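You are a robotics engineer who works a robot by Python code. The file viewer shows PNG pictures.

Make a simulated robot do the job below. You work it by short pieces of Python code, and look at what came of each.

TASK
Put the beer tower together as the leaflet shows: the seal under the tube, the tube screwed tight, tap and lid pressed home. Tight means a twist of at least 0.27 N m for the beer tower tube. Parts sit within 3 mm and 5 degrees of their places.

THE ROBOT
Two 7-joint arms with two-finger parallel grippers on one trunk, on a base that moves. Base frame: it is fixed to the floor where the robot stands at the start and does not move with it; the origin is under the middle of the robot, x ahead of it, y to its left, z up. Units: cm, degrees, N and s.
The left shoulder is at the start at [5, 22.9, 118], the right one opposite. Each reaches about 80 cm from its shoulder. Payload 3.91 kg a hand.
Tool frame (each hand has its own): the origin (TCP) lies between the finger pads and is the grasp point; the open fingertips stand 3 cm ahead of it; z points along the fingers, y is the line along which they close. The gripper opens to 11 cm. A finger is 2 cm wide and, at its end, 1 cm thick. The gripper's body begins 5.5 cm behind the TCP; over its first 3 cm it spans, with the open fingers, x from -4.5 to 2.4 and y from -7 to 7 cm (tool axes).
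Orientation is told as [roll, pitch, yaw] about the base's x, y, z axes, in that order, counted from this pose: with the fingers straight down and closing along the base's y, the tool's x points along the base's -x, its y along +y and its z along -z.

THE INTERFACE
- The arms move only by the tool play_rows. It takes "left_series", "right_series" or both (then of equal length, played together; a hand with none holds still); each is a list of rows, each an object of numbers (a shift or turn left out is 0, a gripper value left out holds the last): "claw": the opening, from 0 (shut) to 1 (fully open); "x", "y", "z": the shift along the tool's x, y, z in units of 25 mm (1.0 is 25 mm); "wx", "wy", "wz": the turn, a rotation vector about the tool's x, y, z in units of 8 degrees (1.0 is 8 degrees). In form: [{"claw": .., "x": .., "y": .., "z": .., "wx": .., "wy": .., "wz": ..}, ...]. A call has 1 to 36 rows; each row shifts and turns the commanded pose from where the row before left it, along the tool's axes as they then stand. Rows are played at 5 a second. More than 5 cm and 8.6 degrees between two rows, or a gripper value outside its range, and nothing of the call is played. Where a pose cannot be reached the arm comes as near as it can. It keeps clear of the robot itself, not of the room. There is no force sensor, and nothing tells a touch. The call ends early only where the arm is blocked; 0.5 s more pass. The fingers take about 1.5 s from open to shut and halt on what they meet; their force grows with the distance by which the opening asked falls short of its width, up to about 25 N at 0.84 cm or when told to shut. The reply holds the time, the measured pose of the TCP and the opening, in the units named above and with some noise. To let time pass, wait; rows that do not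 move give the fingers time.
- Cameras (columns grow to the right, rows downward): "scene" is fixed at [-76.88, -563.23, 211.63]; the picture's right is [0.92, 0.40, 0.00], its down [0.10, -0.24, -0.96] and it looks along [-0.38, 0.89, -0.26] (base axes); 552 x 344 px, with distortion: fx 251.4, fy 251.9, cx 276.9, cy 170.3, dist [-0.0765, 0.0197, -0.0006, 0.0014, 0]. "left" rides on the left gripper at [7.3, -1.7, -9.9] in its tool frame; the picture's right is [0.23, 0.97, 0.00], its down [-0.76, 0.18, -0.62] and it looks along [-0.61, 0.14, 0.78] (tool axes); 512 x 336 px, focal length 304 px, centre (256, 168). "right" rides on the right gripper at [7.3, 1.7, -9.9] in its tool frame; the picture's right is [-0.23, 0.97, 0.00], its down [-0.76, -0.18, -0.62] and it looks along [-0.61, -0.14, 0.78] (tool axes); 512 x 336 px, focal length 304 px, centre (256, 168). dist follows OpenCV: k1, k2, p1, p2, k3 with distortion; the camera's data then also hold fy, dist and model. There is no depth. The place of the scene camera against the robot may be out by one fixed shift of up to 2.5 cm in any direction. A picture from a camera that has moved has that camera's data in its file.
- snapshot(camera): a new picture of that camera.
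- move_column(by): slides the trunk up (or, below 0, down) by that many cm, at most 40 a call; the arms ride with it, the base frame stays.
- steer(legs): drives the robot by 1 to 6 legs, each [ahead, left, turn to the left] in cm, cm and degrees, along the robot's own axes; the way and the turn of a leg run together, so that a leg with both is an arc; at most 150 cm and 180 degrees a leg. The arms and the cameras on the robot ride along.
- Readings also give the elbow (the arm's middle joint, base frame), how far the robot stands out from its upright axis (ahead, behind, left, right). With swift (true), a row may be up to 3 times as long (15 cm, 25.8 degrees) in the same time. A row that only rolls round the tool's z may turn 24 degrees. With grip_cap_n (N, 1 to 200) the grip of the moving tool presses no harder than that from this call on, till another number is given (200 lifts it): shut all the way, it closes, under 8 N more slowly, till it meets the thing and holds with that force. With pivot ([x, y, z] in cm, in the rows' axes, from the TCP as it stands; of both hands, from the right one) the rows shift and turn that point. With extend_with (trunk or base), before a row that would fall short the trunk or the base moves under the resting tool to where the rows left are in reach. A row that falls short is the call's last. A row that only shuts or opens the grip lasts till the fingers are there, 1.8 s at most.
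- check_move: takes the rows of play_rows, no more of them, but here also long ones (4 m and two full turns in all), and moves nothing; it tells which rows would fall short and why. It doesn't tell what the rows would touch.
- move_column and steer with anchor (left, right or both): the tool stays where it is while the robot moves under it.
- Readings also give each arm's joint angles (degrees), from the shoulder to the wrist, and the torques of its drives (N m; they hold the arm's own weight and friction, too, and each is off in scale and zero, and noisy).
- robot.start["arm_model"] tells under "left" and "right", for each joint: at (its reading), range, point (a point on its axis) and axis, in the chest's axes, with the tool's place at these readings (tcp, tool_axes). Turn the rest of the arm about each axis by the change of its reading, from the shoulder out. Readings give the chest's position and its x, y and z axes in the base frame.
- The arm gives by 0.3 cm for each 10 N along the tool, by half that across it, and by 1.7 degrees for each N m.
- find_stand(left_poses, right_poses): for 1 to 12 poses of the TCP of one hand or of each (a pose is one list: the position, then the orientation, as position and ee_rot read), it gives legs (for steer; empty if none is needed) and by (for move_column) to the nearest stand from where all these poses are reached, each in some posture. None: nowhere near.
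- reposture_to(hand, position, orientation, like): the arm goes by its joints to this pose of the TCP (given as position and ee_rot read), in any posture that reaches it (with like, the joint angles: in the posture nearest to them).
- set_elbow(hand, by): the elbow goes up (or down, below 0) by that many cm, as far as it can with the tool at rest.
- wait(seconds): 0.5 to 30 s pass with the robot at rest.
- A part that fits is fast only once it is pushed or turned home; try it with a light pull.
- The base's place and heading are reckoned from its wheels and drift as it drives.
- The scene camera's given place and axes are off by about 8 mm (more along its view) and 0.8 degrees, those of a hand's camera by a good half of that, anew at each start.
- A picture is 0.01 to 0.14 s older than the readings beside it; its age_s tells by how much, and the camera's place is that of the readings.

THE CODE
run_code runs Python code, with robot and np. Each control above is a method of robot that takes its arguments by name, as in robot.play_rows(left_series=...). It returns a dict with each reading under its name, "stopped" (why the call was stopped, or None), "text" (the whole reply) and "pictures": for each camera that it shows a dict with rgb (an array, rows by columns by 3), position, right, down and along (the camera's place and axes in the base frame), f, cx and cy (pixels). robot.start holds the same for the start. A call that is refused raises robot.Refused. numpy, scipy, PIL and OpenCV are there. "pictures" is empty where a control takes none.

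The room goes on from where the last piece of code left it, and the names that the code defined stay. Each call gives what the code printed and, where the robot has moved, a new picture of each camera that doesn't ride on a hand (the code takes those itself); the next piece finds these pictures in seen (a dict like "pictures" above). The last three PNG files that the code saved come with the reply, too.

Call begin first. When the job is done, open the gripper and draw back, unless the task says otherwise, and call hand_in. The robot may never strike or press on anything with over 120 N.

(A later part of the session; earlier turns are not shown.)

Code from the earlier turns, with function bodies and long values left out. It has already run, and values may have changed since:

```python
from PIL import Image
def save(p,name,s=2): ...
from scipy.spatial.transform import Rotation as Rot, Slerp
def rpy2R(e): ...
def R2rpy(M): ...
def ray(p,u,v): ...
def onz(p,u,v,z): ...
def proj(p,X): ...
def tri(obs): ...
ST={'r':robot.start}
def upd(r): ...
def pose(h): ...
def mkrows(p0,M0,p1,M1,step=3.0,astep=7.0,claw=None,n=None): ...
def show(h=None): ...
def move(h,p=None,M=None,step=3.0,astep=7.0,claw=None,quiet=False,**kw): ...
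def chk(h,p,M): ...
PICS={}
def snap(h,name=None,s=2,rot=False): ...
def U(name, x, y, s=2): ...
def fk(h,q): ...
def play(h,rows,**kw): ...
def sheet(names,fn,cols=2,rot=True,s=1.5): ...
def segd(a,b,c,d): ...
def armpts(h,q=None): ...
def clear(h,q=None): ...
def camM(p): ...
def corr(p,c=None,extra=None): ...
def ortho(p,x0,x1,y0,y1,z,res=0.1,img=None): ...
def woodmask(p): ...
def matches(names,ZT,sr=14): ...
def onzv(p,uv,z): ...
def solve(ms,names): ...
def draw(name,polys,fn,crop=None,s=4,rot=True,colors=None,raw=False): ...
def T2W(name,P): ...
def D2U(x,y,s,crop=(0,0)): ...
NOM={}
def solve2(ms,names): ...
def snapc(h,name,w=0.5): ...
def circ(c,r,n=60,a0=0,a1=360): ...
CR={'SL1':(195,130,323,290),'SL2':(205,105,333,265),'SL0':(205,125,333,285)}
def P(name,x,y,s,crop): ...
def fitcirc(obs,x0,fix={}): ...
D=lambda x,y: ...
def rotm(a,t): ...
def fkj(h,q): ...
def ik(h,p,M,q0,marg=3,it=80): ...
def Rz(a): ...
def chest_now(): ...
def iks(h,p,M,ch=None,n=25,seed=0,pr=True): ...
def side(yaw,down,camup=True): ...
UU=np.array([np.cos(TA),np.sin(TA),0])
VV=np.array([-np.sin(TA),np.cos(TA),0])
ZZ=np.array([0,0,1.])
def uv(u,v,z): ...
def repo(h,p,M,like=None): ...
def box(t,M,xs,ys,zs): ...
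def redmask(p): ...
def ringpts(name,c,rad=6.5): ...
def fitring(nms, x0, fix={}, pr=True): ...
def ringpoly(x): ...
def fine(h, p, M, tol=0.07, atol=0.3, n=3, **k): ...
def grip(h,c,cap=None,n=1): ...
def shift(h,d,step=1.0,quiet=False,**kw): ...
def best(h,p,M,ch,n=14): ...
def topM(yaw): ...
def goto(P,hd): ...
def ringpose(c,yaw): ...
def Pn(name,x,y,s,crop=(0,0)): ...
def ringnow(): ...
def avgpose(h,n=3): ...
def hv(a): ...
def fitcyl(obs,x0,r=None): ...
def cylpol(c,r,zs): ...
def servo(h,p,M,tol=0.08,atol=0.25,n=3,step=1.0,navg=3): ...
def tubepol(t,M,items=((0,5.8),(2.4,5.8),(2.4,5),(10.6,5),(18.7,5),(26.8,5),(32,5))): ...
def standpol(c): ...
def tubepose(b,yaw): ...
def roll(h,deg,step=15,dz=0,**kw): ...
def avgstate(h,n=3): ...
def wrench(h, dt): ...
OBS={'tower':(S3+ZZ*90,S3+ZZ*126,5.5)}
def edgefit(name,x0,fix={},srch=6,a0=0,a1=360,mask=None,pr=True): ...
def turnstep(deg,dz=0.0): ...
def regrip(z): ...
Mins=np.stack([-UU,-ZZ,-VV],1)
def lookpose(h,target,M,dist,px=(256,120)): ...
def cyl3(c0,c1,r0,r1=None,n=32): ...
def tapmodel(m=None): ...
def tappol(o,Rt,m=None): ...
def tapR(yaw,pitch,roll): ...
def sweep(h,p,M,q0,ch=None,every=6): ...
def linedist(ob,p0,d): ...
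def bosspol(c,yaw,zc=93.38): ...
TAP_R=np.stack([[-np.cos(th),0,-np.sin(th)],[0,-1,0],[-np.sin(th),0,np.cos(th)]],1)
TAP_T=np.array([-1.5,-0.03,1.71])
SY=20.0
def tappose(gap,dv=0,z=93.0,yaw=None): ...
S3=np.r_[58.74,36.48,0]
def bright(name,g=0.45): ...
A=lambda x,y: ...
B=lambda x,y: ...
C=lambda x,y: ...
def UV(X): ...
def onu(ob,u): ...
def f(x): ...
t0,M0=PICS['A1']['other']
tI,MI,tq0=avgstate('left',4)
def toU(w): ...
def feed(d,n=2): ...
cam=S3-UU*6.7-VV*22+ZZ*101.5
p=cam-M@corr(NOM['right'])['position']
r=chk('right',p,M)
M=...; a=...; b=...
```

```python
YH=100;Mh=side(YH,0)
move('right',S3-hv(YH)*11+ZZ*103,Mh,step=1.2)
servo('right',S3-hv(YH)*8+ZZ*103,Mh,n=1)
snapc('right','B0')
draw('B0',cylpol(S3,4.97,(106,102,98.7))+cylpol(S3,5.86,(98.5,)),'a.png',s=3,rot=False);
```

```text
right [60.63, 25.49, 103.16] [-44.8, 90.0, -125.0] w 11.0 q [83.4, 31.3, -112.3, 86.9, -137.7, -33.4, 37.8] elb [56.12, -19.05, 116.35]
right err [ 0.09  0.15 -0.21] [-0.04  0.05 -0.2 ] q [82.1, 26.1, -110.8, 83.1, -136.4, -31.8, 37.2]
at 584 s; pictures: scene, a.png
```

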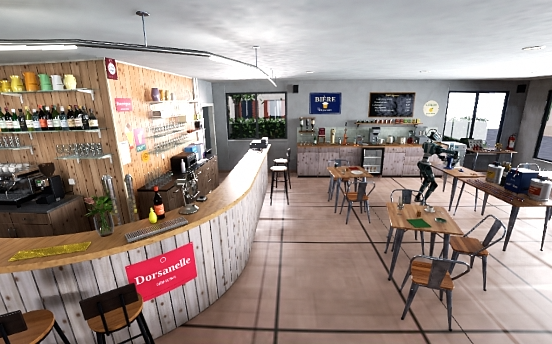

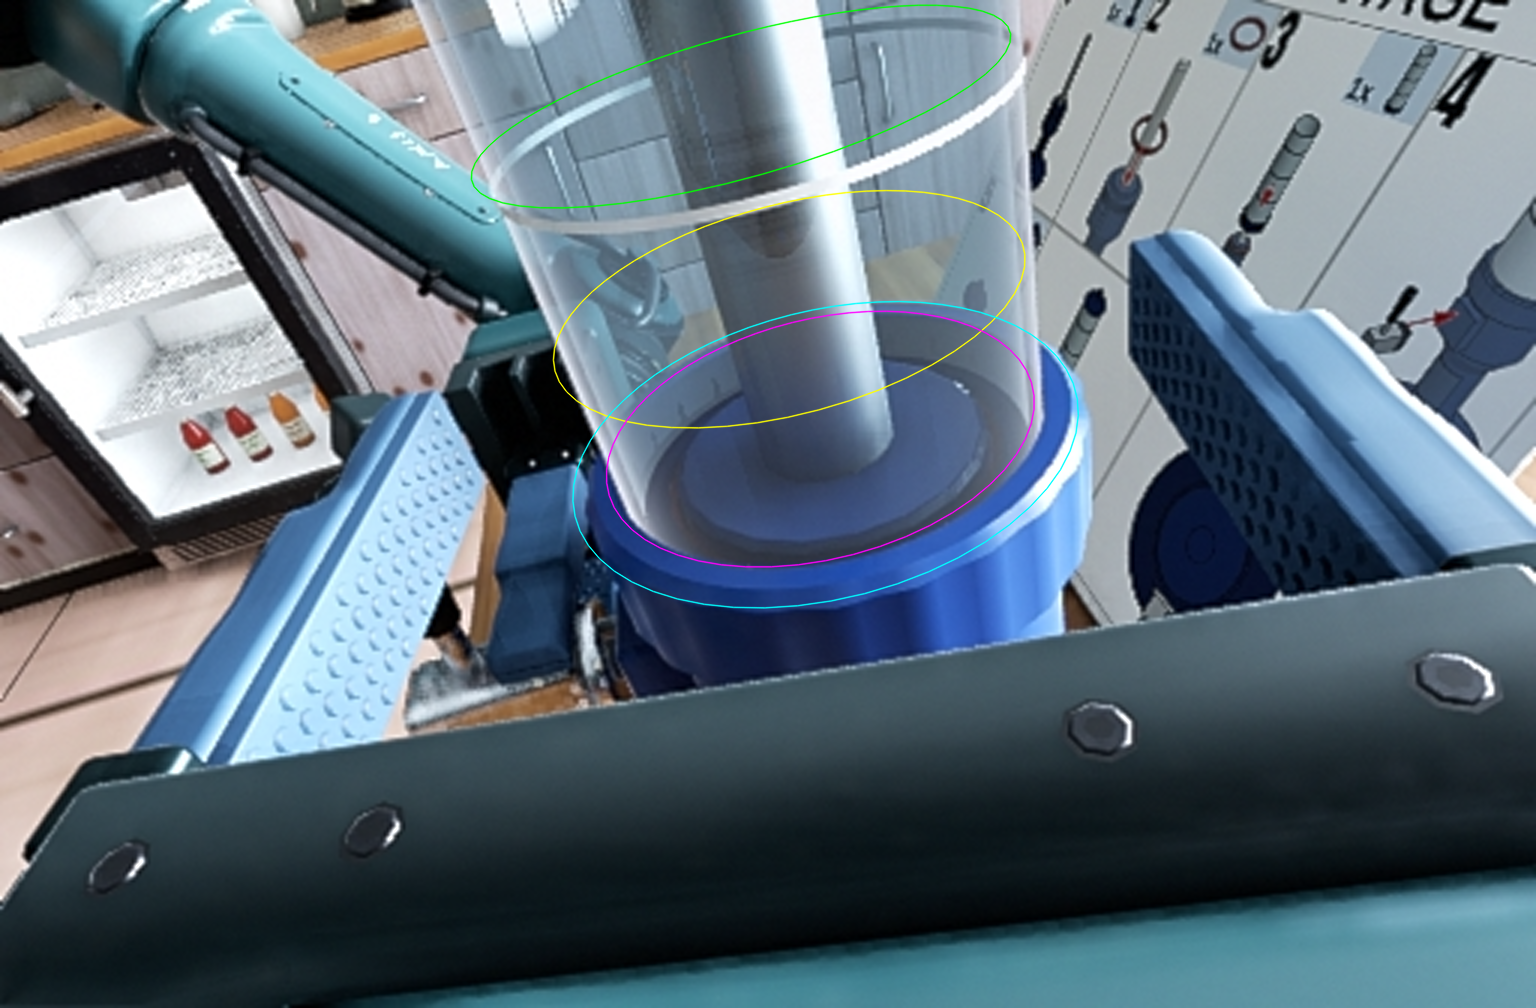

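```python
SH=S3+Mh[:,1]*0.23
servo('right',SH-hv(YH)*7+ZZ*103,Mh,n=1)
shift('right',hv(YH)*6,0.8)
servo('right',SH-hv(YH)*1.0+ZZ*103,Mh,n=1,tol=0.1)
tR,MR,tqR0=avgstate('right',3)
grip('right',0,cap=25)
t,M,tq=avgstate('right',3);print('R',t-tR,toU(wrench('right',tq-tqR0)))
t,M,tq=avgstate('left',3);print('L',UV(t+M@TAP_T),toU(wrench('left',tq-tq0)))
snapc('left','B1',0);snapc('right','B2',0)
draw('B2',[],'a.png',s=2,rot=False);
```

```text
right err [ 0.03 -0.11  0.12] [ 0.18 -0.36 -0.1 ] q [82.1, 24.7, -110.6, 81.8, -136.3, -31.8, 37.2]
right [59.02, 35.54, 103.15] [111.6, 89.5, 31.7] w 11.0 q [80.6, 14.8, -108.9, 73.6, -134.4, -29.5, 37.1] elb [56.05, -10.41, 114.41]
right err [ 0.06 -0.04 -0.05] [-0.01  0.1   0.33] q [81.1, 14.2, -109.8, 72.5, -134.7, -30.6, 38.6]
right width 9.99
R [-0.07 -0.08 -0.07] [ 0.31 -1.15 -0.09 -0.05 -0.01  0.02]
L [-7.02  0.35 92.97] [ 2.72  2.84  3.13 -0.26 -0.07 -0.3 ]
at 600 s; pictures: scene, a.png
```

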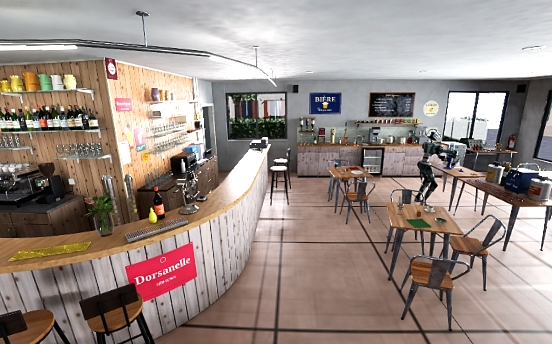

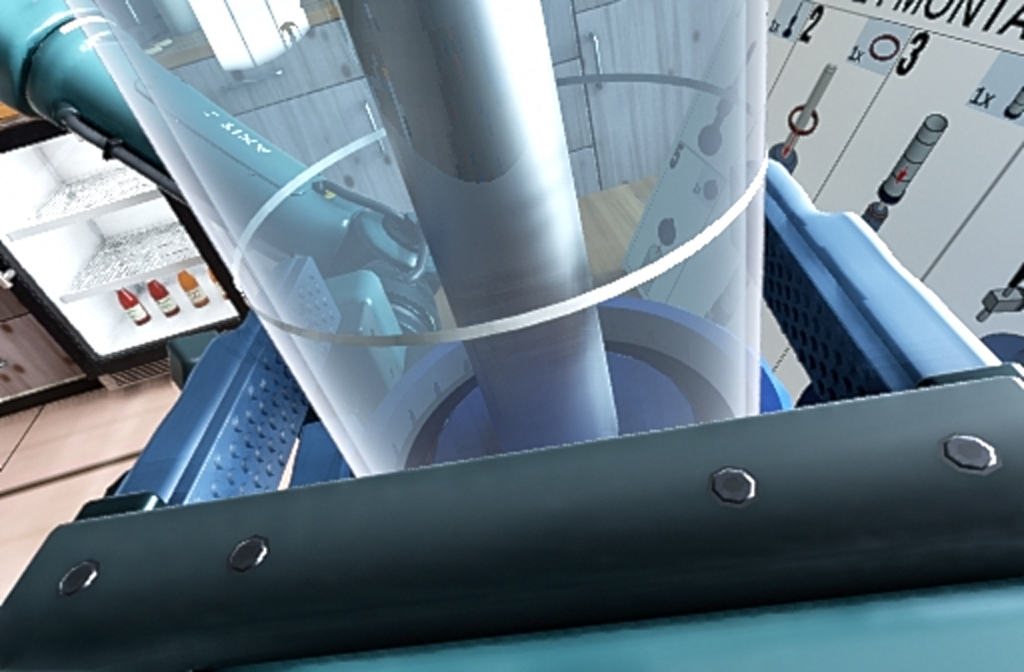

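```python
tR,MR,tqR0=avgstate('right',3)
def press(d,n=3):
    shift('left',UU*d,0.1,quiet=True)
    Ls=[];Rs=[];ql=[];qr=[]
    for k in range(n):
        r=upd(robot.wait(seconds=0.5));t,M=pose('left');Ls.append(UV(t+M@TAP_T));Rs.append(pose('right')[0]);ql.append(r['left_joint torques']);qr.append(r['right_joint torques'])
    w=toU(wrench('left',np.mean(ql,0)-tq0));wr=toU(wrench('right',np.mean(qr,0)-tqR0));dR=np.mean(Rs,0)-tR
    print('L',np.mean(Ls,0),'F',w[:3],'| R du',round(dR@UU,2),'F',wr[:3],'w',r['left_grip_width']);return w
for i in range(10):
    w=press(0.15)
    if w[0]>22: break
snapc('left','B3',0)
a=draw(bright('B1',0.6),[],None,(170,110,310,230),6,rot=False);b=draw(bright('B3',0.6),[],None,(170,110,310,230),6,rot=False)
Image.fromarray(np.hstack([a,b])).save('a.png')
```

```text
L [-6.99  0.35 92.96] F [4.92 1.5  2.59] | R du 0.0 F [ 0.85  0.88 -0.05] w 2.34
L [-6.83  0.41 92.95] F [4.91 1.35 2.6 ] | R du 0.0 F [ 0.25 -0.25  0.1 ] w 2.34
L [-6.79  0.41 92.96] F [7.8  2.96 3.69] | R du 0.01 F [ 0.18 -0.34 -0.02] w 2.34
L [-6.78  0.4  92.9 ] F [8.1  3.01 3.71] | R du 0.01 F [-1.35 -0.39  0.31] w 2.34
L [-6.52  0.36 92.85] F [9.61 2.88 3.42] | R du 0.01 F [-1.3  -0.34  0.73] w 2.34
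L [-6.45  0.41 92.92] F [10.11  2.58  1.38] | R du 0.01 F [-0.27 -0.2   0.45] w 2.34
L [-6.35  0.61 92.67] F [ 9.53 -0.69  1.95] | R du 0.02 F [-0.37  0.88  0.66] w 2.31
L [-6.33  0.6  92.66] F [10.65 -0.36  1.47] | R du 0.02 F [-2.4   0.89  0.46] w 2.31
L [-6.24  0.33 92.87] F [15.    0.17  0.09] | R du 0.03 F [-1.66  1.25  0.88] w 2.31
L [-6.22  0.36 92.87] F [21.3  -0.37 -2.26] | R du 0.05 F [-5.06  2.02  2.12] w 2.31
at 622 s; pictures: scene, a.png
```

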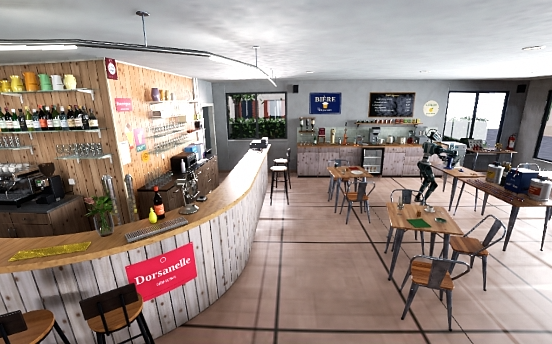

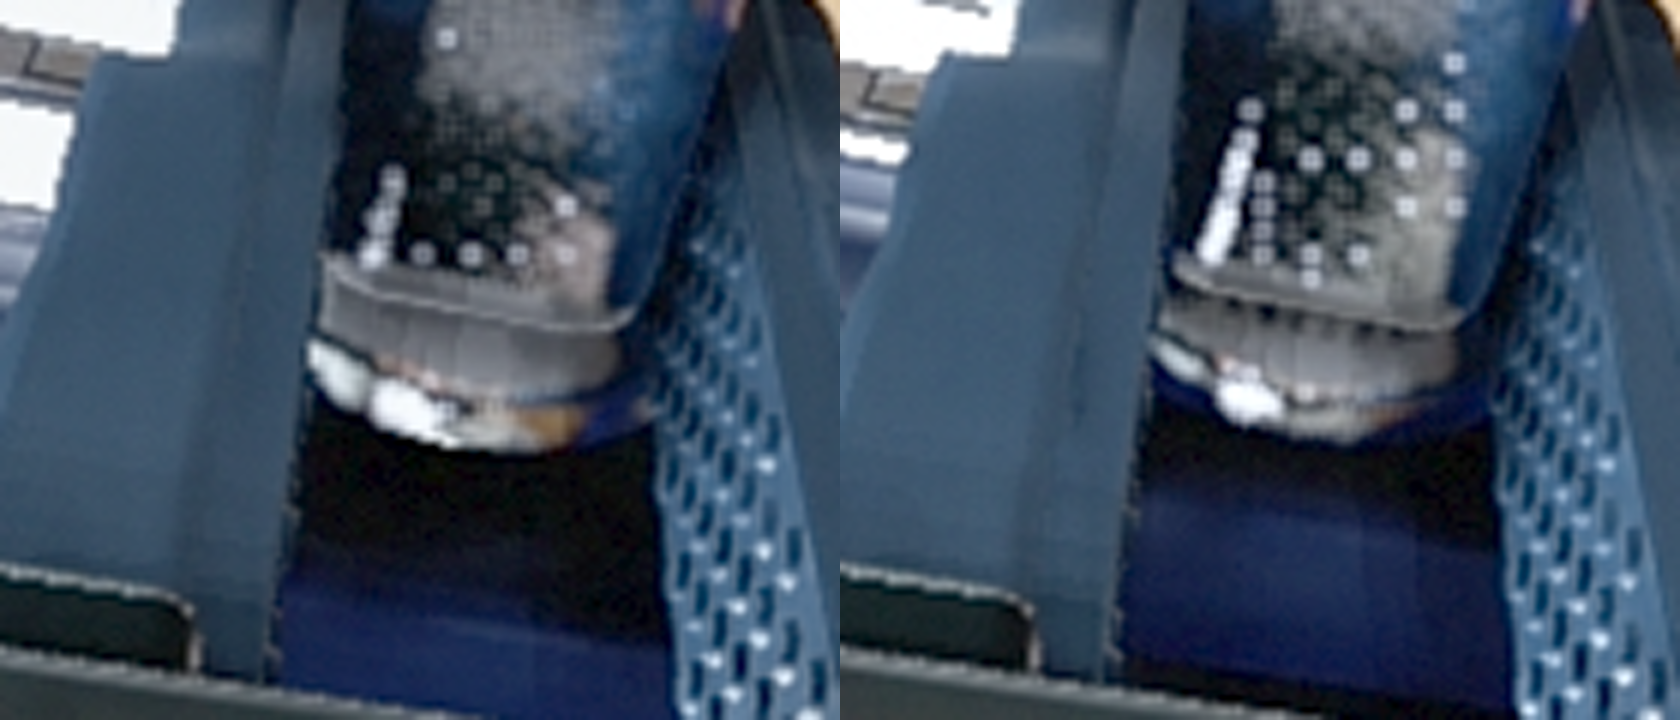

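```python
w=press(0.12)
snapc('left','B4',0)
for i in range(8):
    w=press(-0.15,2)
    if w[0]<-4.5: break
snapc('left','B5',0)
a=draw(bright('B4',0.6),[],None,(170,110,310,230),6,rot=False);b=draw(bright('B5',0.6),[],None,(170,110,310,230),6,rot=False)
Image.fromarray(np.hstack([a,b])).save('a.png')
```

```text
L [-6.24  0.42 92.8 ] F [23.09 -1.22 -2.5 ] | R du 0.05 F [-6.73  0.46  2.41] w 2.31
L [-6.23  0.42 92.79] F [17.94 -1.61 -0.76] | R du 0.05 F [-6.76  0.76  1.63] w 2.31
L [-6.22  0.4  92.79] F [15.17 -1.5  -0.26] | R du 0.06 F [-4.98  1.17  1.04] w 2.31
L [-6.21  0.39 92.8 ] F [ 8.03 -1.53  4.42] | R du 0.07 F [-5.88  3.25  0.9 ] w 2.31
L [-6.22  0.38 92.8 ] F [ 6.27 -1.12  4.41] | R du 0.07 F [-4.02  3.    0.16] w 2.31
L [-6.15  0.49 92.9 ] F [ 2.09 -1.78  2.86] | R du 0.06 F [-6.5   3.09  0.47] w 2.31
L [-6.16  0.49 92.89] F [-0.88 -1.61  5.63] | R du 0.06 F [-3.7   1.99 -0.56] w 2.31
L [-6.18  0.52 92.85] F [-5.39 -1.15  7.02] | R du 0.03 F [-0.17  3.45 -1.95] w 2.31
at 635 s; pictures: scene, a.png
```

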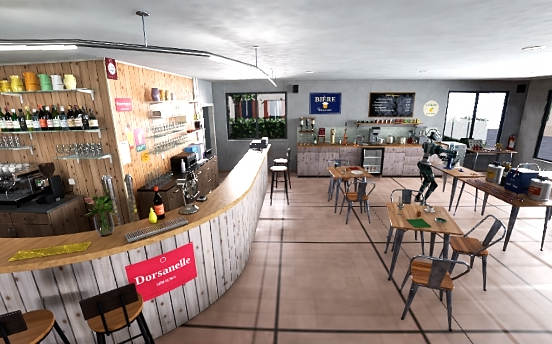

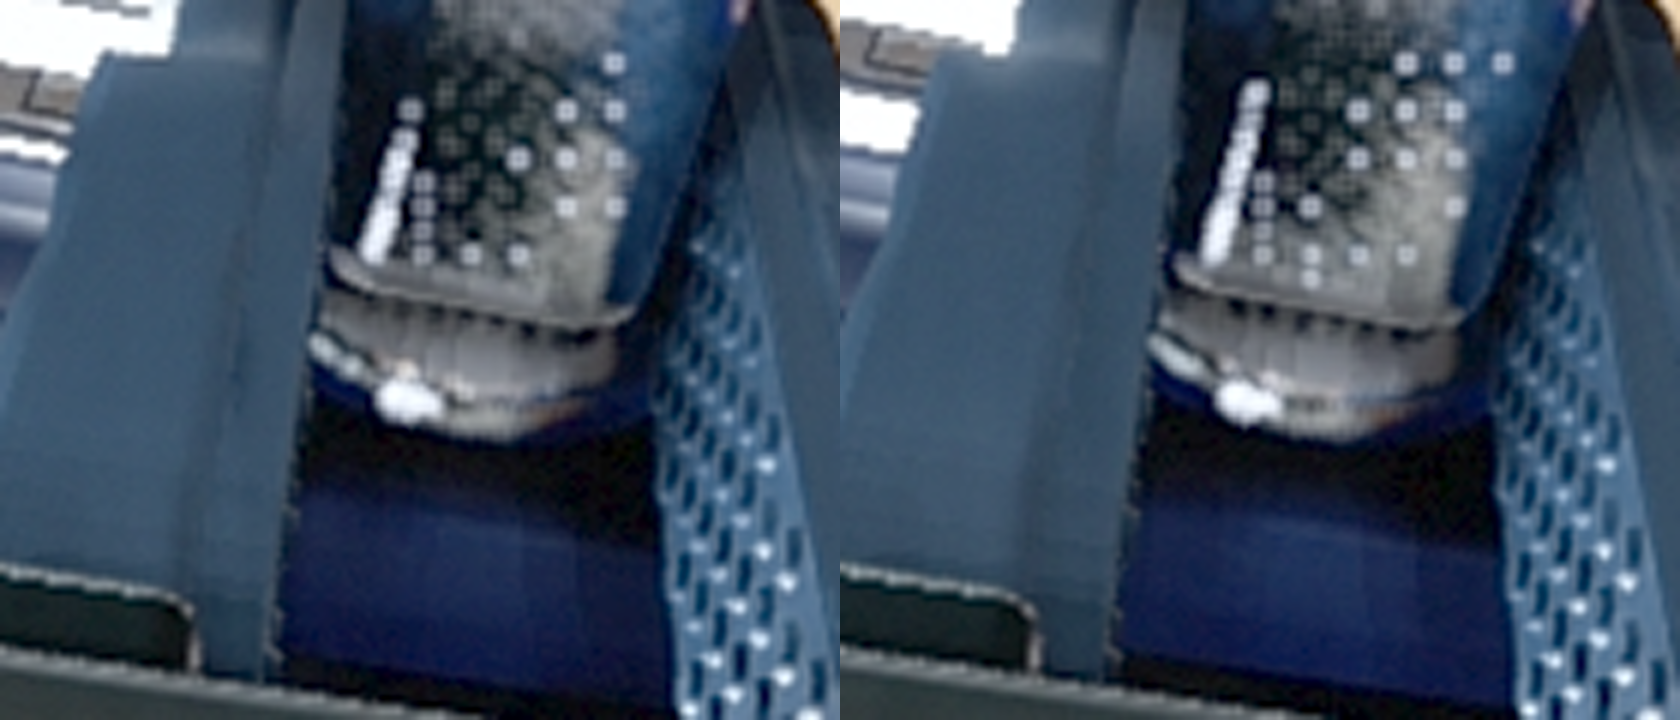

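```python
shift('left',UU*0.3-ZZ*0.12,0.1,quiet=True);press(0.0,2)
grip('left',0.40)
shift('left',VV*5-UU*0.1,0.8)
snapc('left','B6')
shift('left',VV*7-UU*5+ZZ*2,1.5)
grip('right',1.0)
shift('right',-hv(YH)*10,1.0)
M=side(100,0);cam=S3-UU*6.4-VV*23+ZZ*101.5
move('right',cam-M@corr(NOM['right'])['position'],M,step=1.2)
snapc('right','B7');snapc('left','B8',0)
draw('B7',[],'a.png',(140,0,380,200),5,rot=False);draw('B6',[],'b.png',s=2,rot=False);
```

```text
L [-6.19  0.55 92.82] F [ 4.35 -0.48 -2.43] | R du 0.03 F [-2.48  1.92 -0.34] w 2.31
left width 4.42
left [49.15, 40.75, 92.84] [-89.8, 0.0, 15.3] w 4.42 q [74.4, 47.8, -121.9, 65.5, 17.8, 80.8, 135.5] elb [22.54, 56.07, 113.46]
left [41.91, 45.55, 94.95] [-89.8, 0.0, 15.3] w 4.42 q [77.6, 61.3, -123.7, 73.5, 12.2, 85.4, 135.4] elb [15.95, 58.63, 115.68]
right width 11.0
right [60.71, 25.55, 102.98] [-105.2, 89.9, 175.1] w 11.0 q [84.0, 30.5, -113.7, 85.7, -136.8, -35.0, 37.6] elb [56.09, -18.56, 116.66]
right [57.58, 22.29, 94.2] [-175.1, 89.8, 104.5] w 11.0 q [71.8, 33.0, -113.5, 85.8, -137.3, -38.2, 26.1] elb [54.88, -20.15, 111.34]
at 648 s; pictures: scene, a.png, b.png
```

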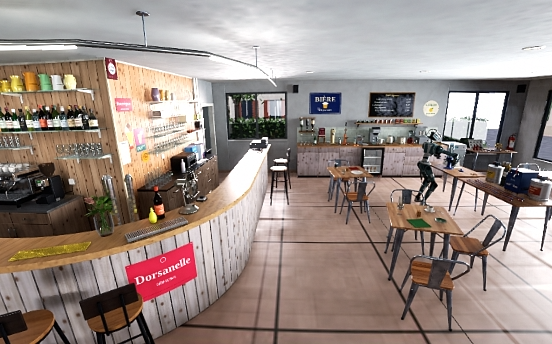

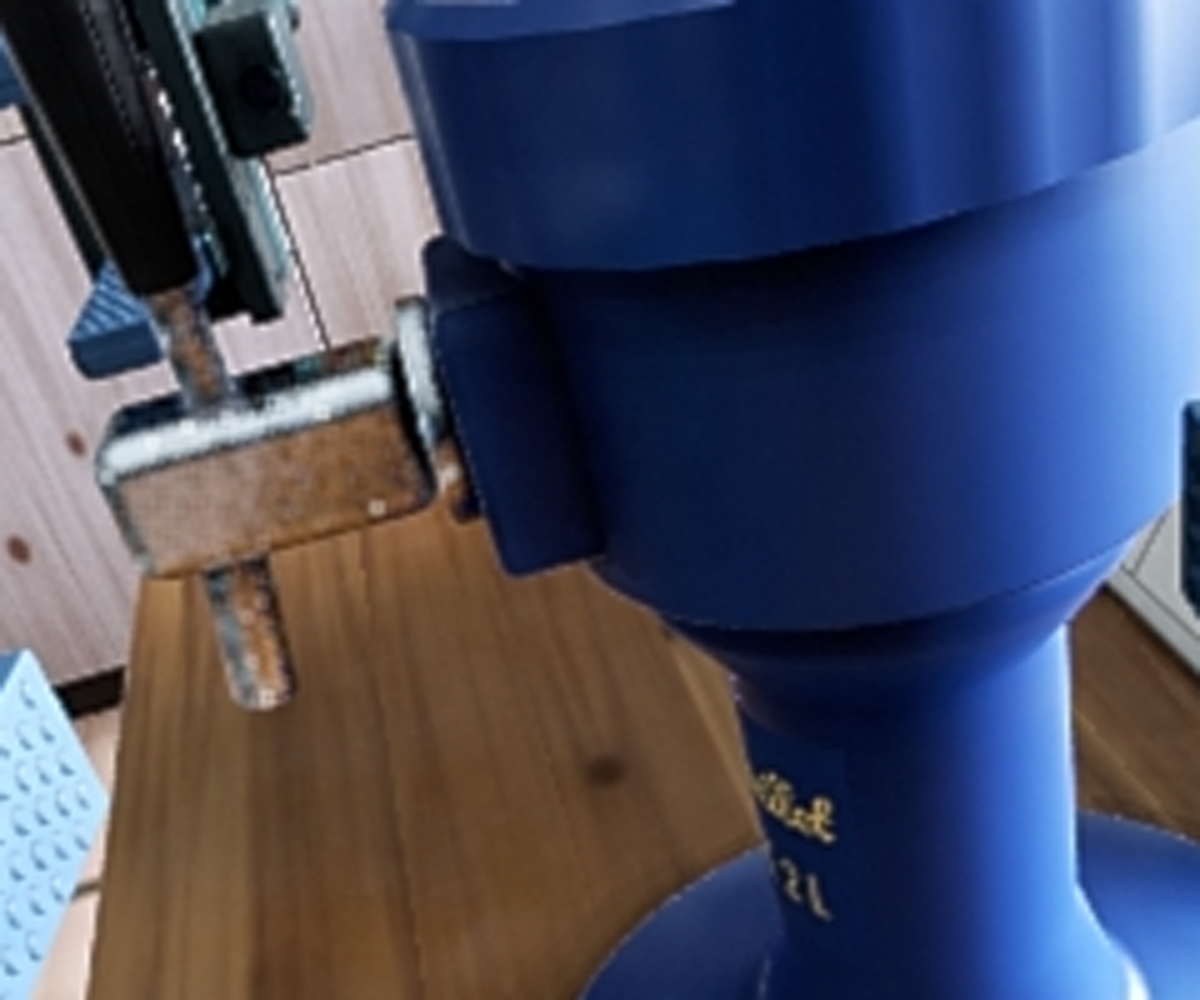

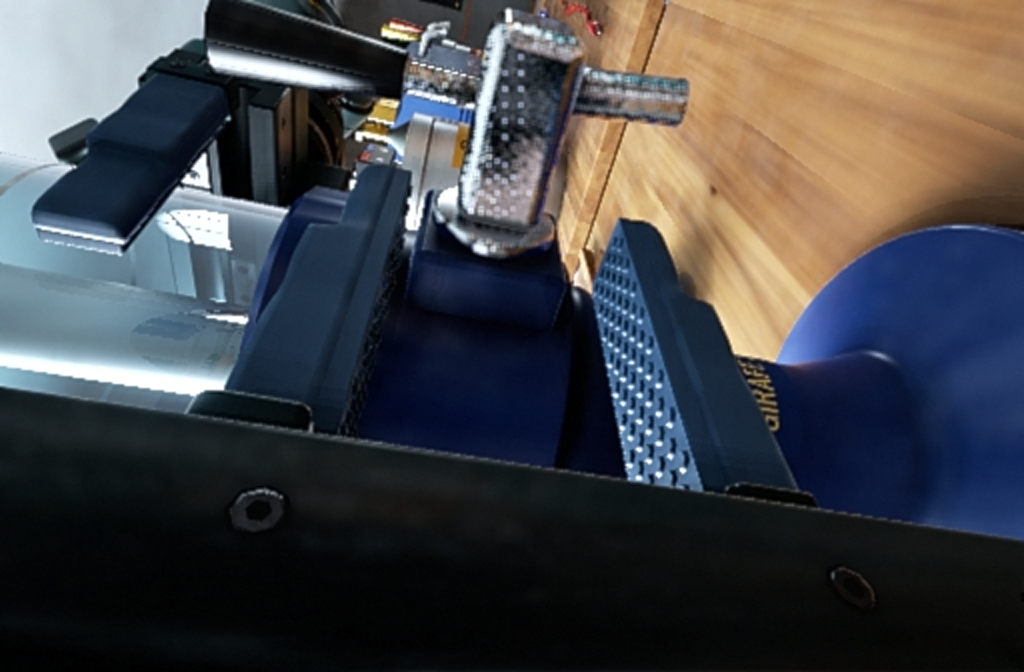

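```python
OBS['tap']=(S3-UU*10+ZZ*89,S3-UU*10+ZZ*100,2.5)
move('left',uv(46,30,104),None,step=2)
LID=np.array([78.3,16.7,78.0])
shift('right',-VV*10,1.5)
for i,(p,M) in enumerate([(uv(64,-13,90),side(60,10)),(LID-hv(32)*7+ZZ*8,side(32,35)),(LID-hv(32)*1.5+ZZ*8,side(32,45))]):
    r=chk('right',p,M)
    if 'every row' not in r['text']: break
    move('right',p,M,step=1.5,astep=4);print(clear('right'));snapc('right','D%d'%i)
ims=[]
for n in ('D0','D1','D2'):
    if n in PICS:
        u_,v_=proj(corr(PICS[n]),LID-ZZ*1.5).astype(int);print(n,u_,v_)
        u_=int(np.clip(u_,95,417));v_=int(np.clip(v_,90,246));CR[n]=(u_-95,v_-90,u_+95,v_+90);draw(n,[],n+'.png',CR[n],5,rot=False)
```

```text
left [33.06, 43.87, 103.95] [-89.8, -0.1, 15.4] w 4.42 q [90.5, 87.4, -121.6, 101.4, -1.3, 80.2, 149.0] elb [2.69, 58.29, 119.46]
right [60.93, 13.06, 94.31] [-159.6, 90.0, 120.1] w 11.0 q [76.1, 44.1, -120.0, 86.1, -143.4, -49.2, 32.1] elb [53.6, -26.04, 113.89]
every row is in reach
right [64.63, 9.62, 89.79] [-1.0, 80.1, -121.1] w 11.0 q [40.0, 53.6, -79.3, 103.3, -75.5, -17.8, -47.1] elb [46.18, -32.73, 105.49]
{'tower': [np.float64(55.4), np.float64(37.7), np.float64(21.9)], 'tap': [np.float64(54.6), np.float64(37.6), np.float64(25.5)]}
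every row is in reach
right [72.3, 13.08, 85.99] [0.1, 55.2, -147.4] w 11.0 q [67.7, 35.6, -103.0, 91.9, 5.1, -44.7, -89.5] elb [53.89, -22.02, 110.02]
{'tower': [np.float64(52.2), np.float64(26.2), np.float64(21.8)], 'tap': [np.float64(51.9), np.float64(27.5), np.float64(26.7)]}
every row is in reach
right [77.21, 15.76, 86.07] [0.2, 44.8, -147.9] w 11.0 q [76.4, 25.7, -108.2, 74.8, 34.7, -37.4, -106.6] elb [55.92, -16.48, 113.0]
{'tower': [np.float64(47.2), np.float64(23.0), np.float64(21.6)], 'tap': [np.float64(48.6), np.float64(26.8), np.float64(26.8)]}
D0 364 137
D1 269 113
D2 271 157
at 660 s; pictures: scene, D0.png, D1.png, D2.png
```

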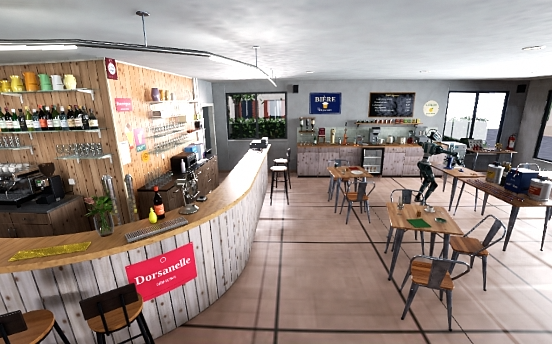

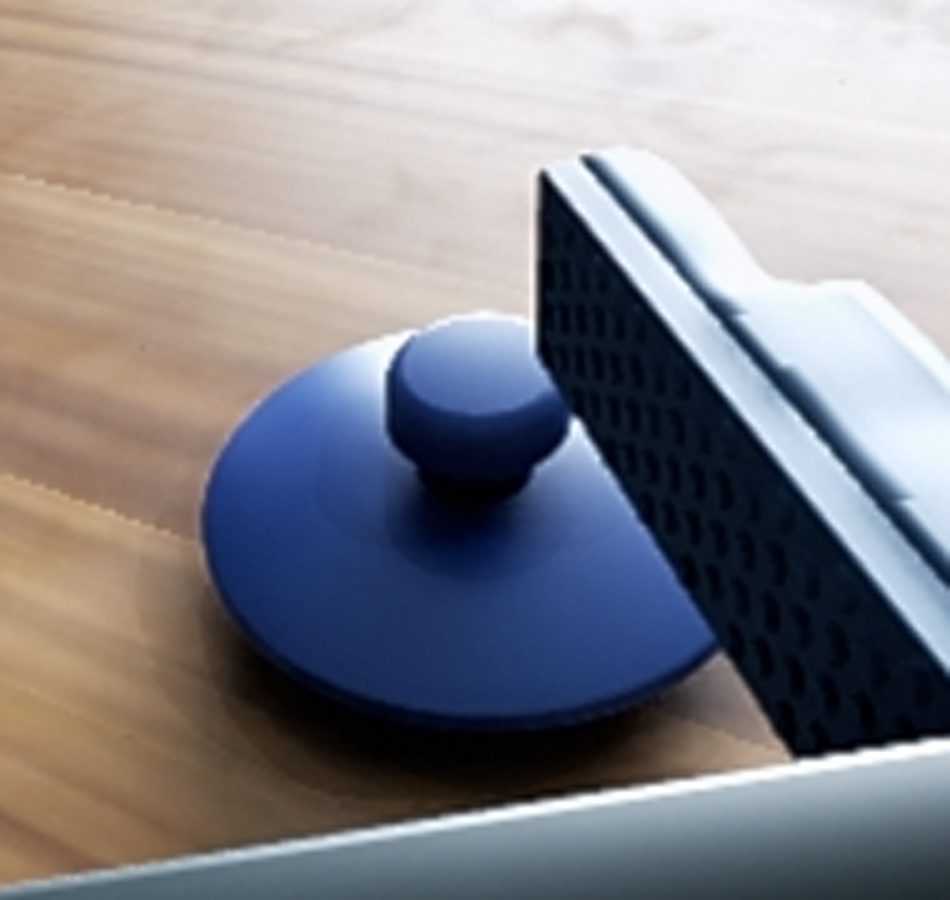

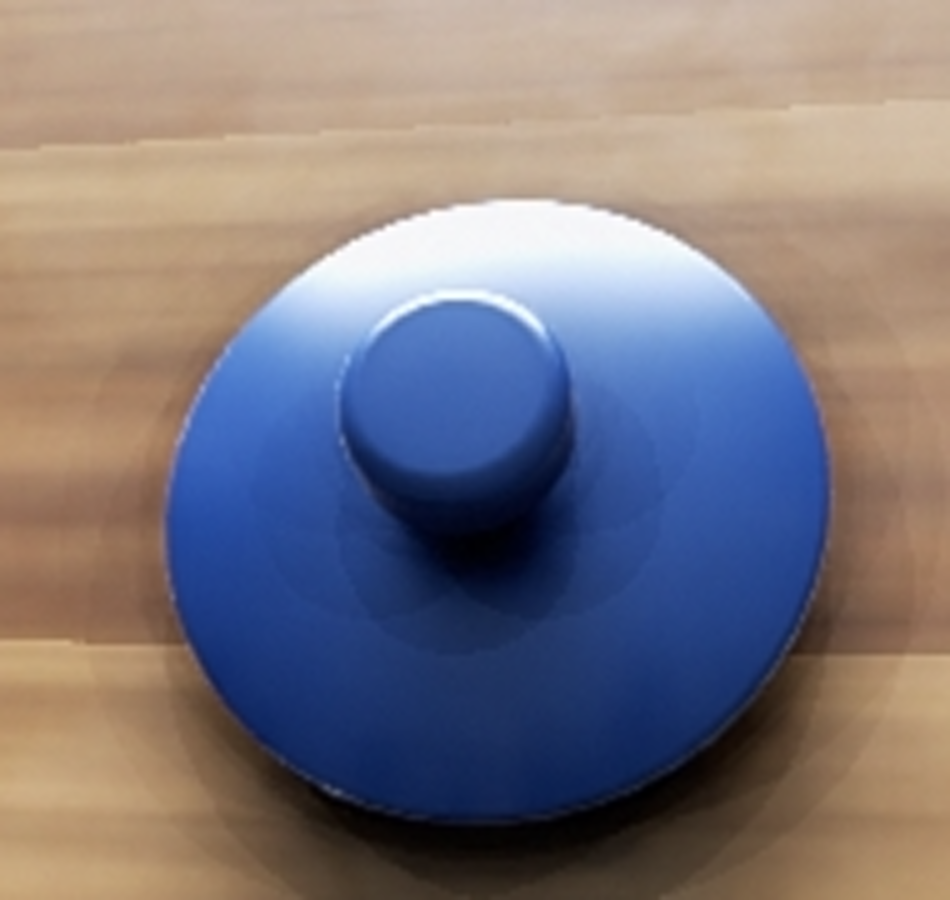

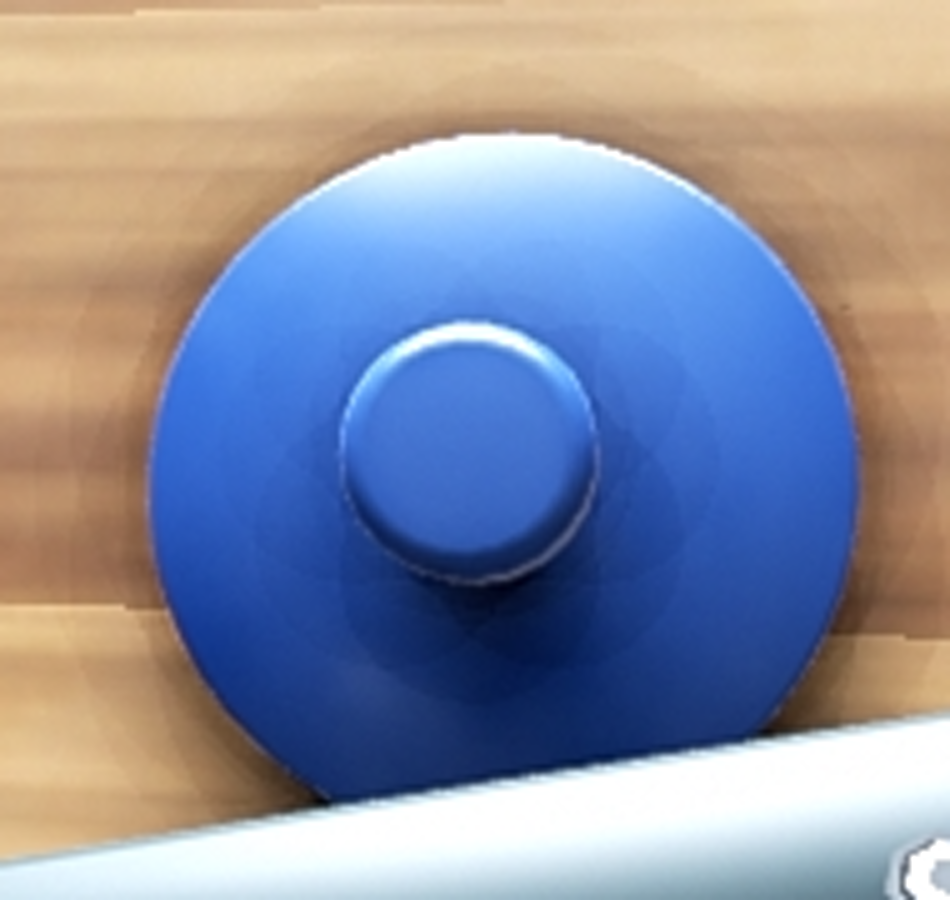

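```python
A=lambda x,y:Pn('D0',x,y,5,CR['D0'][:2]);B=lambda x,y:Pn('D1',x,y,5,CR['D1'][:2]);C=lambda x,y:Pn('D2',x,y,5,CR['D2'][:2])
rim=[A(202,520),A(250,410),A(340,352),A(260,632),A(370,700),A(500,718),A(620,695),A(700,652),B(530,199),B(350,240),B(230,350),B(166,530),B(220,720),B(480,820),B(700,755),B(830,490),B(770,310),B(660,225),C(510,133),C(300,200),C(147,490),C(210,690),C(858,480),C(780,250),C(800,690)]
xr,e=fitcirc(rim,[78.3,16.7,75.2,5.4]);print(xr,np.abs(e).max())
kn=[A(475,415),A(400,375),A(470,320),A(425,402),B(455,300),B(353,395),B(445,478),B(545,390),C(468,343),C(358,450),C(462,553),C(575,447)]
xk,e=fitcirc(kn,[78.3,16.7,78.7,1.3]);print(xk,np.abs(e).max())
print(fitcyl([A(386,400),B(340,410),B(573,410)],[78.3,16.7,1.5]))
c=xr[:2]
for nm,ob,r_ in (('head bottom',A(480,480),1.5),('stem bottom',A(478,502),1.05),('rim bottom',A(500,731),5.35)):
    zs=np.arange(74,79,0.02);d=[np.hypot(*(onz(*ob,z)[:2]-c))-r_ for z in zs];k=np.where(np.diff(np.sign(d))!=0)[0];print(nm,zs[k])
```

```text
[78.07 16.57 75.58  5.39] 0.19
[78.07 16.6  79.03  1.36] 0.08
(array([82.16, 20.02,  2.32]), array([-0., -0.,  0.]))
head bottom [74.54 77.58]
stem bottom [74.34 76.52]
rim bottom [75.06]
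at 660 s; pictures: none, as the robot has not moved
```

```python
KN=np.array([78.07,16.58,78.35]);Ml_=side(32,45);pg=KN-Ml_[:,2]*1.9
grip('right',0.5)
move('right',pg+ZZ*2.5,Ml_,step=1.2);servo('right',pg+ZZ*2.5,Ml_,n=1)
shift('right',[0,0,-2.5],0.6);servo('right',pg,Ml_,n=1,tol=0.1)
snapc('right','D3',0)
grip('right',0,cap=10);grip('right',0,cap=25)
t,M=avgpose('right',3);LID_T=M.T@(np.array([78.07,16.58,75.1])-t);LID_N=M.T@ZZ;print(LID_T,LID_N)
def lidpol(t,M,items=((0.45,5.39),(0,5.39),(3.93,1.36),(-1.2,4.6))):
    b=t+M@LID_T;n=M@LID_N;return [cyl3(b+n*h,b+n*(h+1),r,n=60)[0] for h,r in items]
shift('right',[0,0,5],0.8)
snapc('right','D4')
a=draw('D3',[],None,(110,0,410,250),3,rot=False);b=draw('D4',lidpol(*PICS['D4']['tcp'])[:3],None,(110,0,410,250),3,rot=False)
Image.fromarray(np.hstack([a,b])).save('a.png')
```

```text
right width 5.47
right [76.94, 15.88, 82.06] [-0.5, 44.9, -148.3] w 5.47 q [71.4, 23.5, -107.9, 69.3, 30.1, -33.9, -104.1] elb [55.43, -15.17, 110.2]
right err [-0.    0.11 -0.  ] [-0.29  0.06 -0.41] q [71.5, 23.3, -107.8, 69.6, 29.8, -35.0, -103.8]
right [76.95, 15.73, 79.76] [0.3, 44.8, -148.3] w 5.47 q [68.5, 21.5, -107.7, 64.9, 27.5, -32.5, -102.8] elb [54.6, -14.4, 108.94]
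right err [ 0.06  0.05 -0.08] [-0.08 -0.4   0.12] q [68.2, 21.4, -107.5, 64.9, 26.3, -32.1, -102.4]
right width 3.32
right width 3.27
[-2.32  0.01  4.08] [ 0.71 -0.   -0.7 ]
right [76.94, 15.92, 84.6] [-0.3, 45.3, -148.1] w 3.27 q [74.2, 25.1, -107.5, 73.4, 31.8, -36.5, -105.0] elb [55.69, -16.01, 111.74]
at 677 s; pictures: scene, a.png
```

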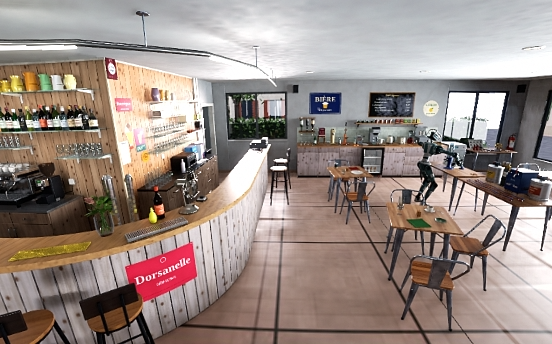

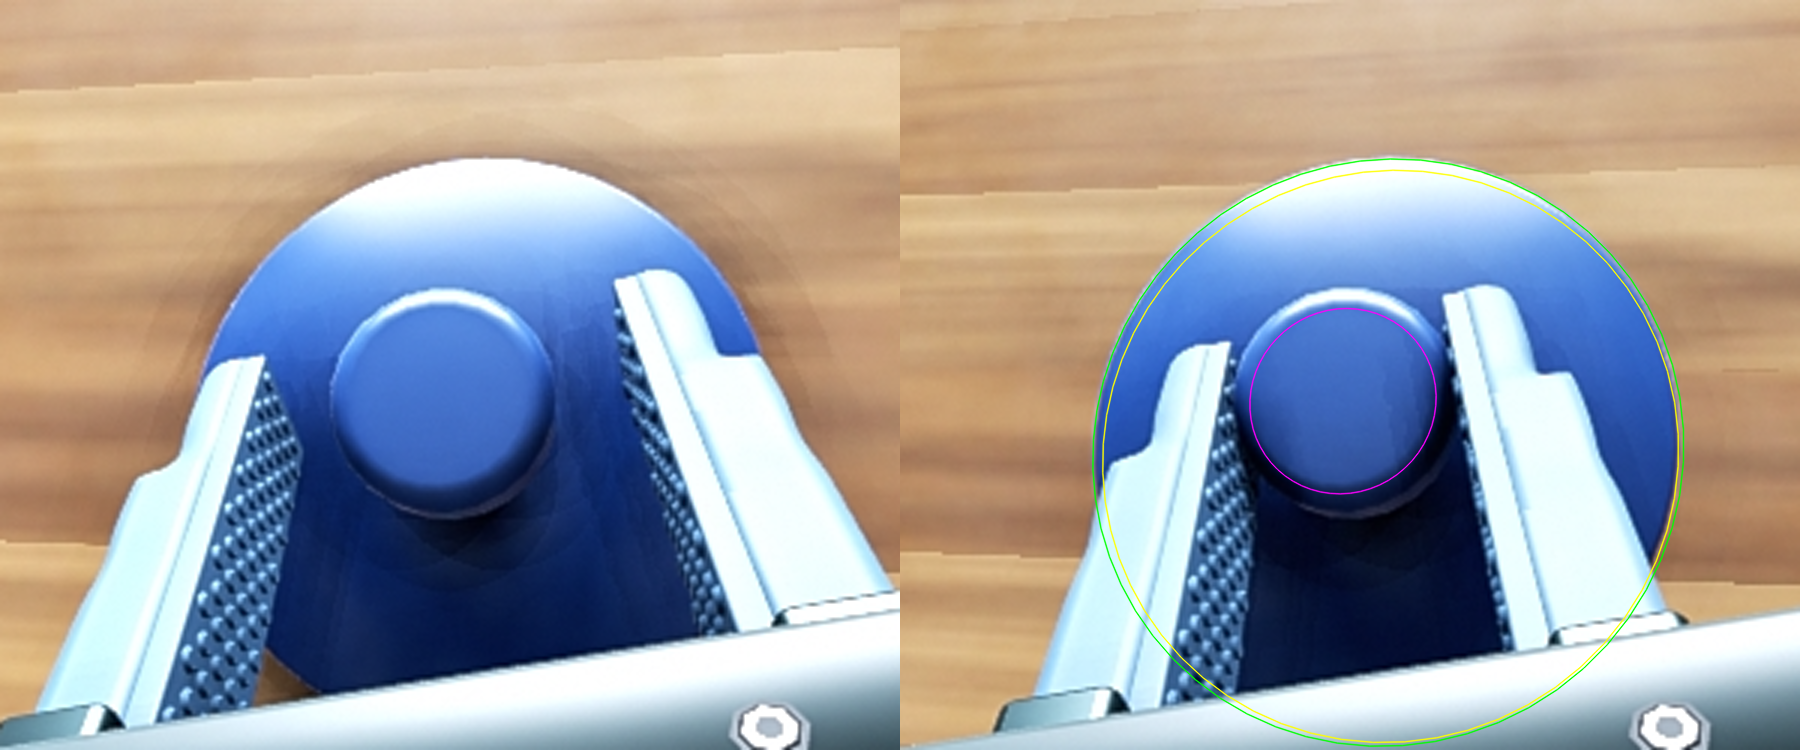

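```python
grip('left',1.0)
move('right',uv(76,-12,112),side(35,45),step=2);print(clear('right'))
r=upd(robot.move_column(by=7));print(r['chest position'])
move('right',uv(70,-6,137),side(42,45),step=2);print(clear('right'))
Mv=Rz(8)@Mins;pv=lookpose('left',S3+ZZ*128,Mv,27,(256,110));print(UV(pv))
r=chk('left',pv,Mv)
if 'every row' in r['text']:
    move('left',pv,Mv,step=2);print(clear('left'))
snapc('left','E0');snapc('right','E1',0)
draw('E0',cylpol(S3,4.97,(127.25,122.2)),'a.png',s=3,rot=False);
```

```text
left width 10.99
right [75.62, 14.69, 112.14] [0.3, 44.7, -144.7] w 3.27 q [104.0, 35.7, -100.2, 92.8, 67.5, -56.0, -128.1] elb [55.63, -21.43, 126.27]
{'tower': [np.float64(51.7), np.float64(24.4), np.float64(22.0)], 'tap': [np.float64(53.9), np.float64(37.0), np.float64(31.8)]}
[13.19, 5.21, 127.3]
right [67.77, 18.36, 137.08] [0.0, 45.0, -138.0] w 3.27 q [120.9, 29.2, -89.7, 89.1, 87.8, -71.0, -137.4] elb [52.87, -19.13, 141.86]
{'tower': [np.float64(51.6), np.float64(31.0), np.float64(17.5)], 'tap': [np.float64(57.3), np.float64(53.9), np.float64(41.4)]}
[ -7.79  13.93 129.62]
every row is in reach
left [46.79, 47.02, 129.82] [-89.9, 0.1, 27.7] w 10.99 q [129.2, 73.1, -134.5, 92.2, 13.2, 68.0, 172.6] elb [8.5, 58.84, 133.06]
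{'tower': [np.float64(43.6), np.float64(29.2), np.float64(10.9)], 'tap': [np.float64(45.7), np.float64(41.9), np.float64(30.6)]}
at 688 s; pictures: scene, a.png
```

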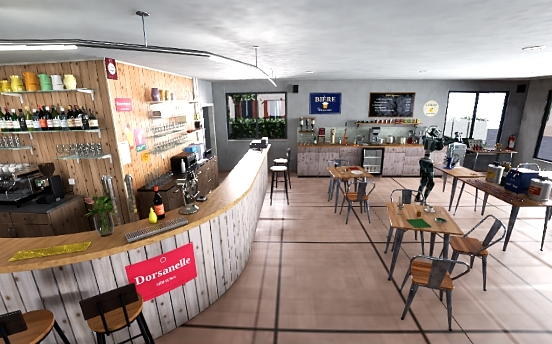

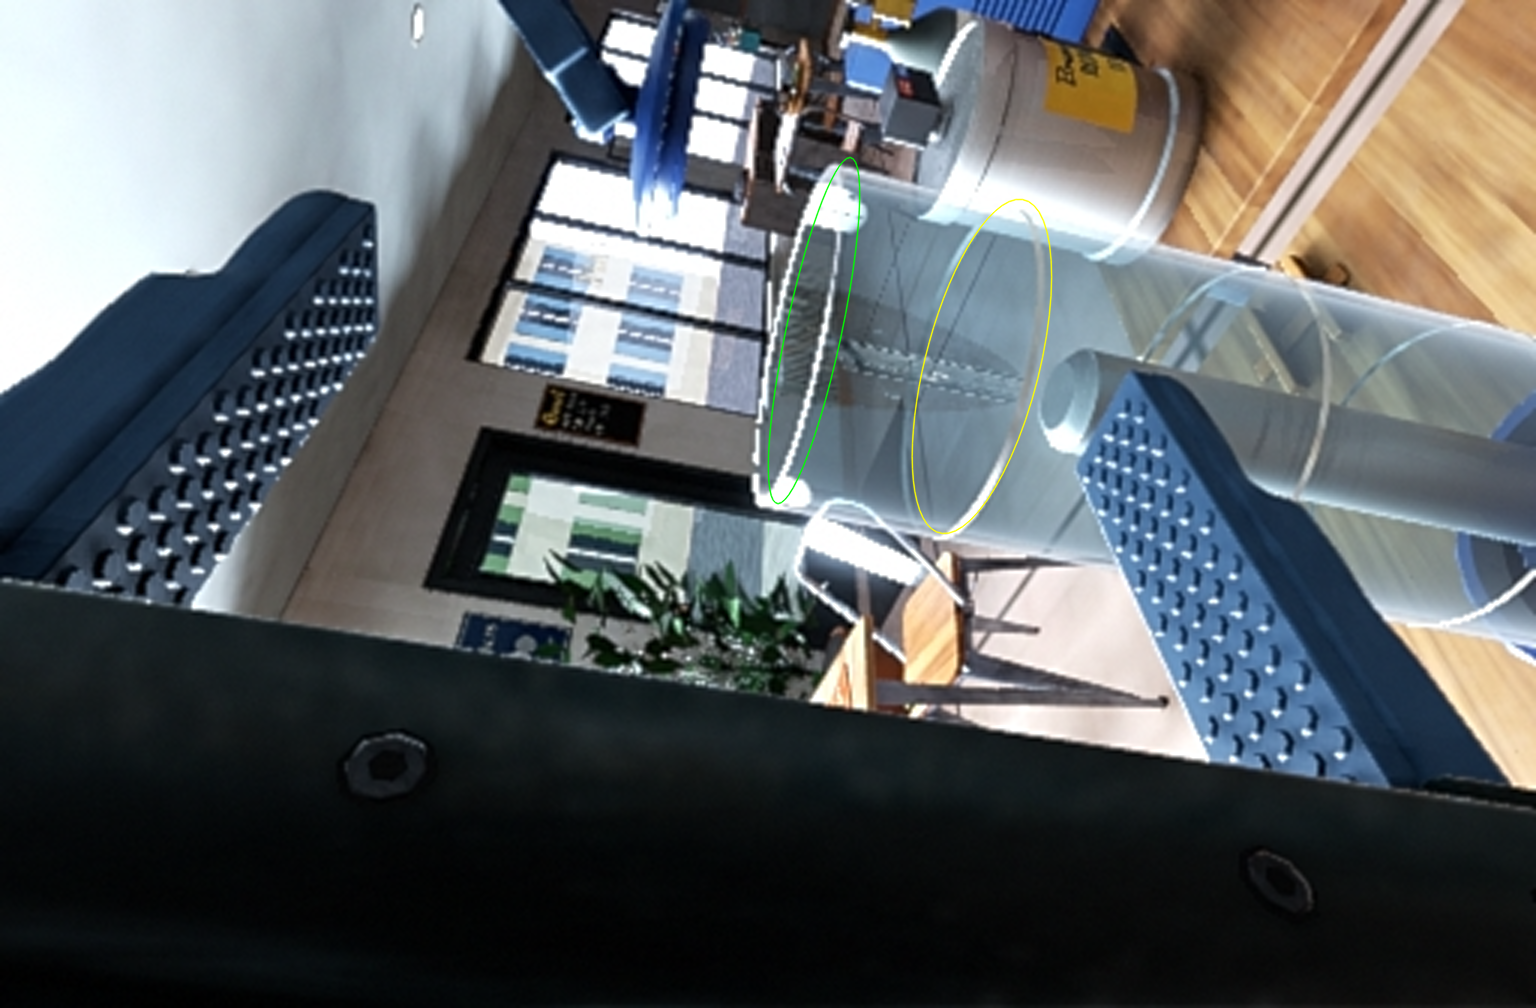

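```python
YL=52
def lidpose(b,yaw=YL):
    M=side(yaw,45);M=Rot.from_rotvec(np.cross(M@LID_N,ZZ)).as_matrix()@M
    return np.array(b)-M@LID_T,M
p,M=lidpose(S3+hv(YL-90)*9-hv(YL)*3+ZZ*131.5);move('right',p,M,step=1.5,astep=3);print(clear('right'))
snapc('right','E2');snapc('left','E3',0)
draw('E2',cylpol(S3,4.97,(127.4,)),'a.png',s=3,rot=False);
```

```text
right [63.24, 27.41, 135.97] [-0.1, 45.5, -128.1] w 3.27 q [118.2, 16.8, -88.0, 83.5, 87.6, -66.6, -139.1] elb [53.09, -12.35, 141.94]
{'tower': [np.float64(45.9), np.float64(25.1), np.float64(8.5)], 'tap': [np.float64(56.2), np.float64(49.6), np.float64(36.4)]}
at 691 s; pictures: scene, a.png
```

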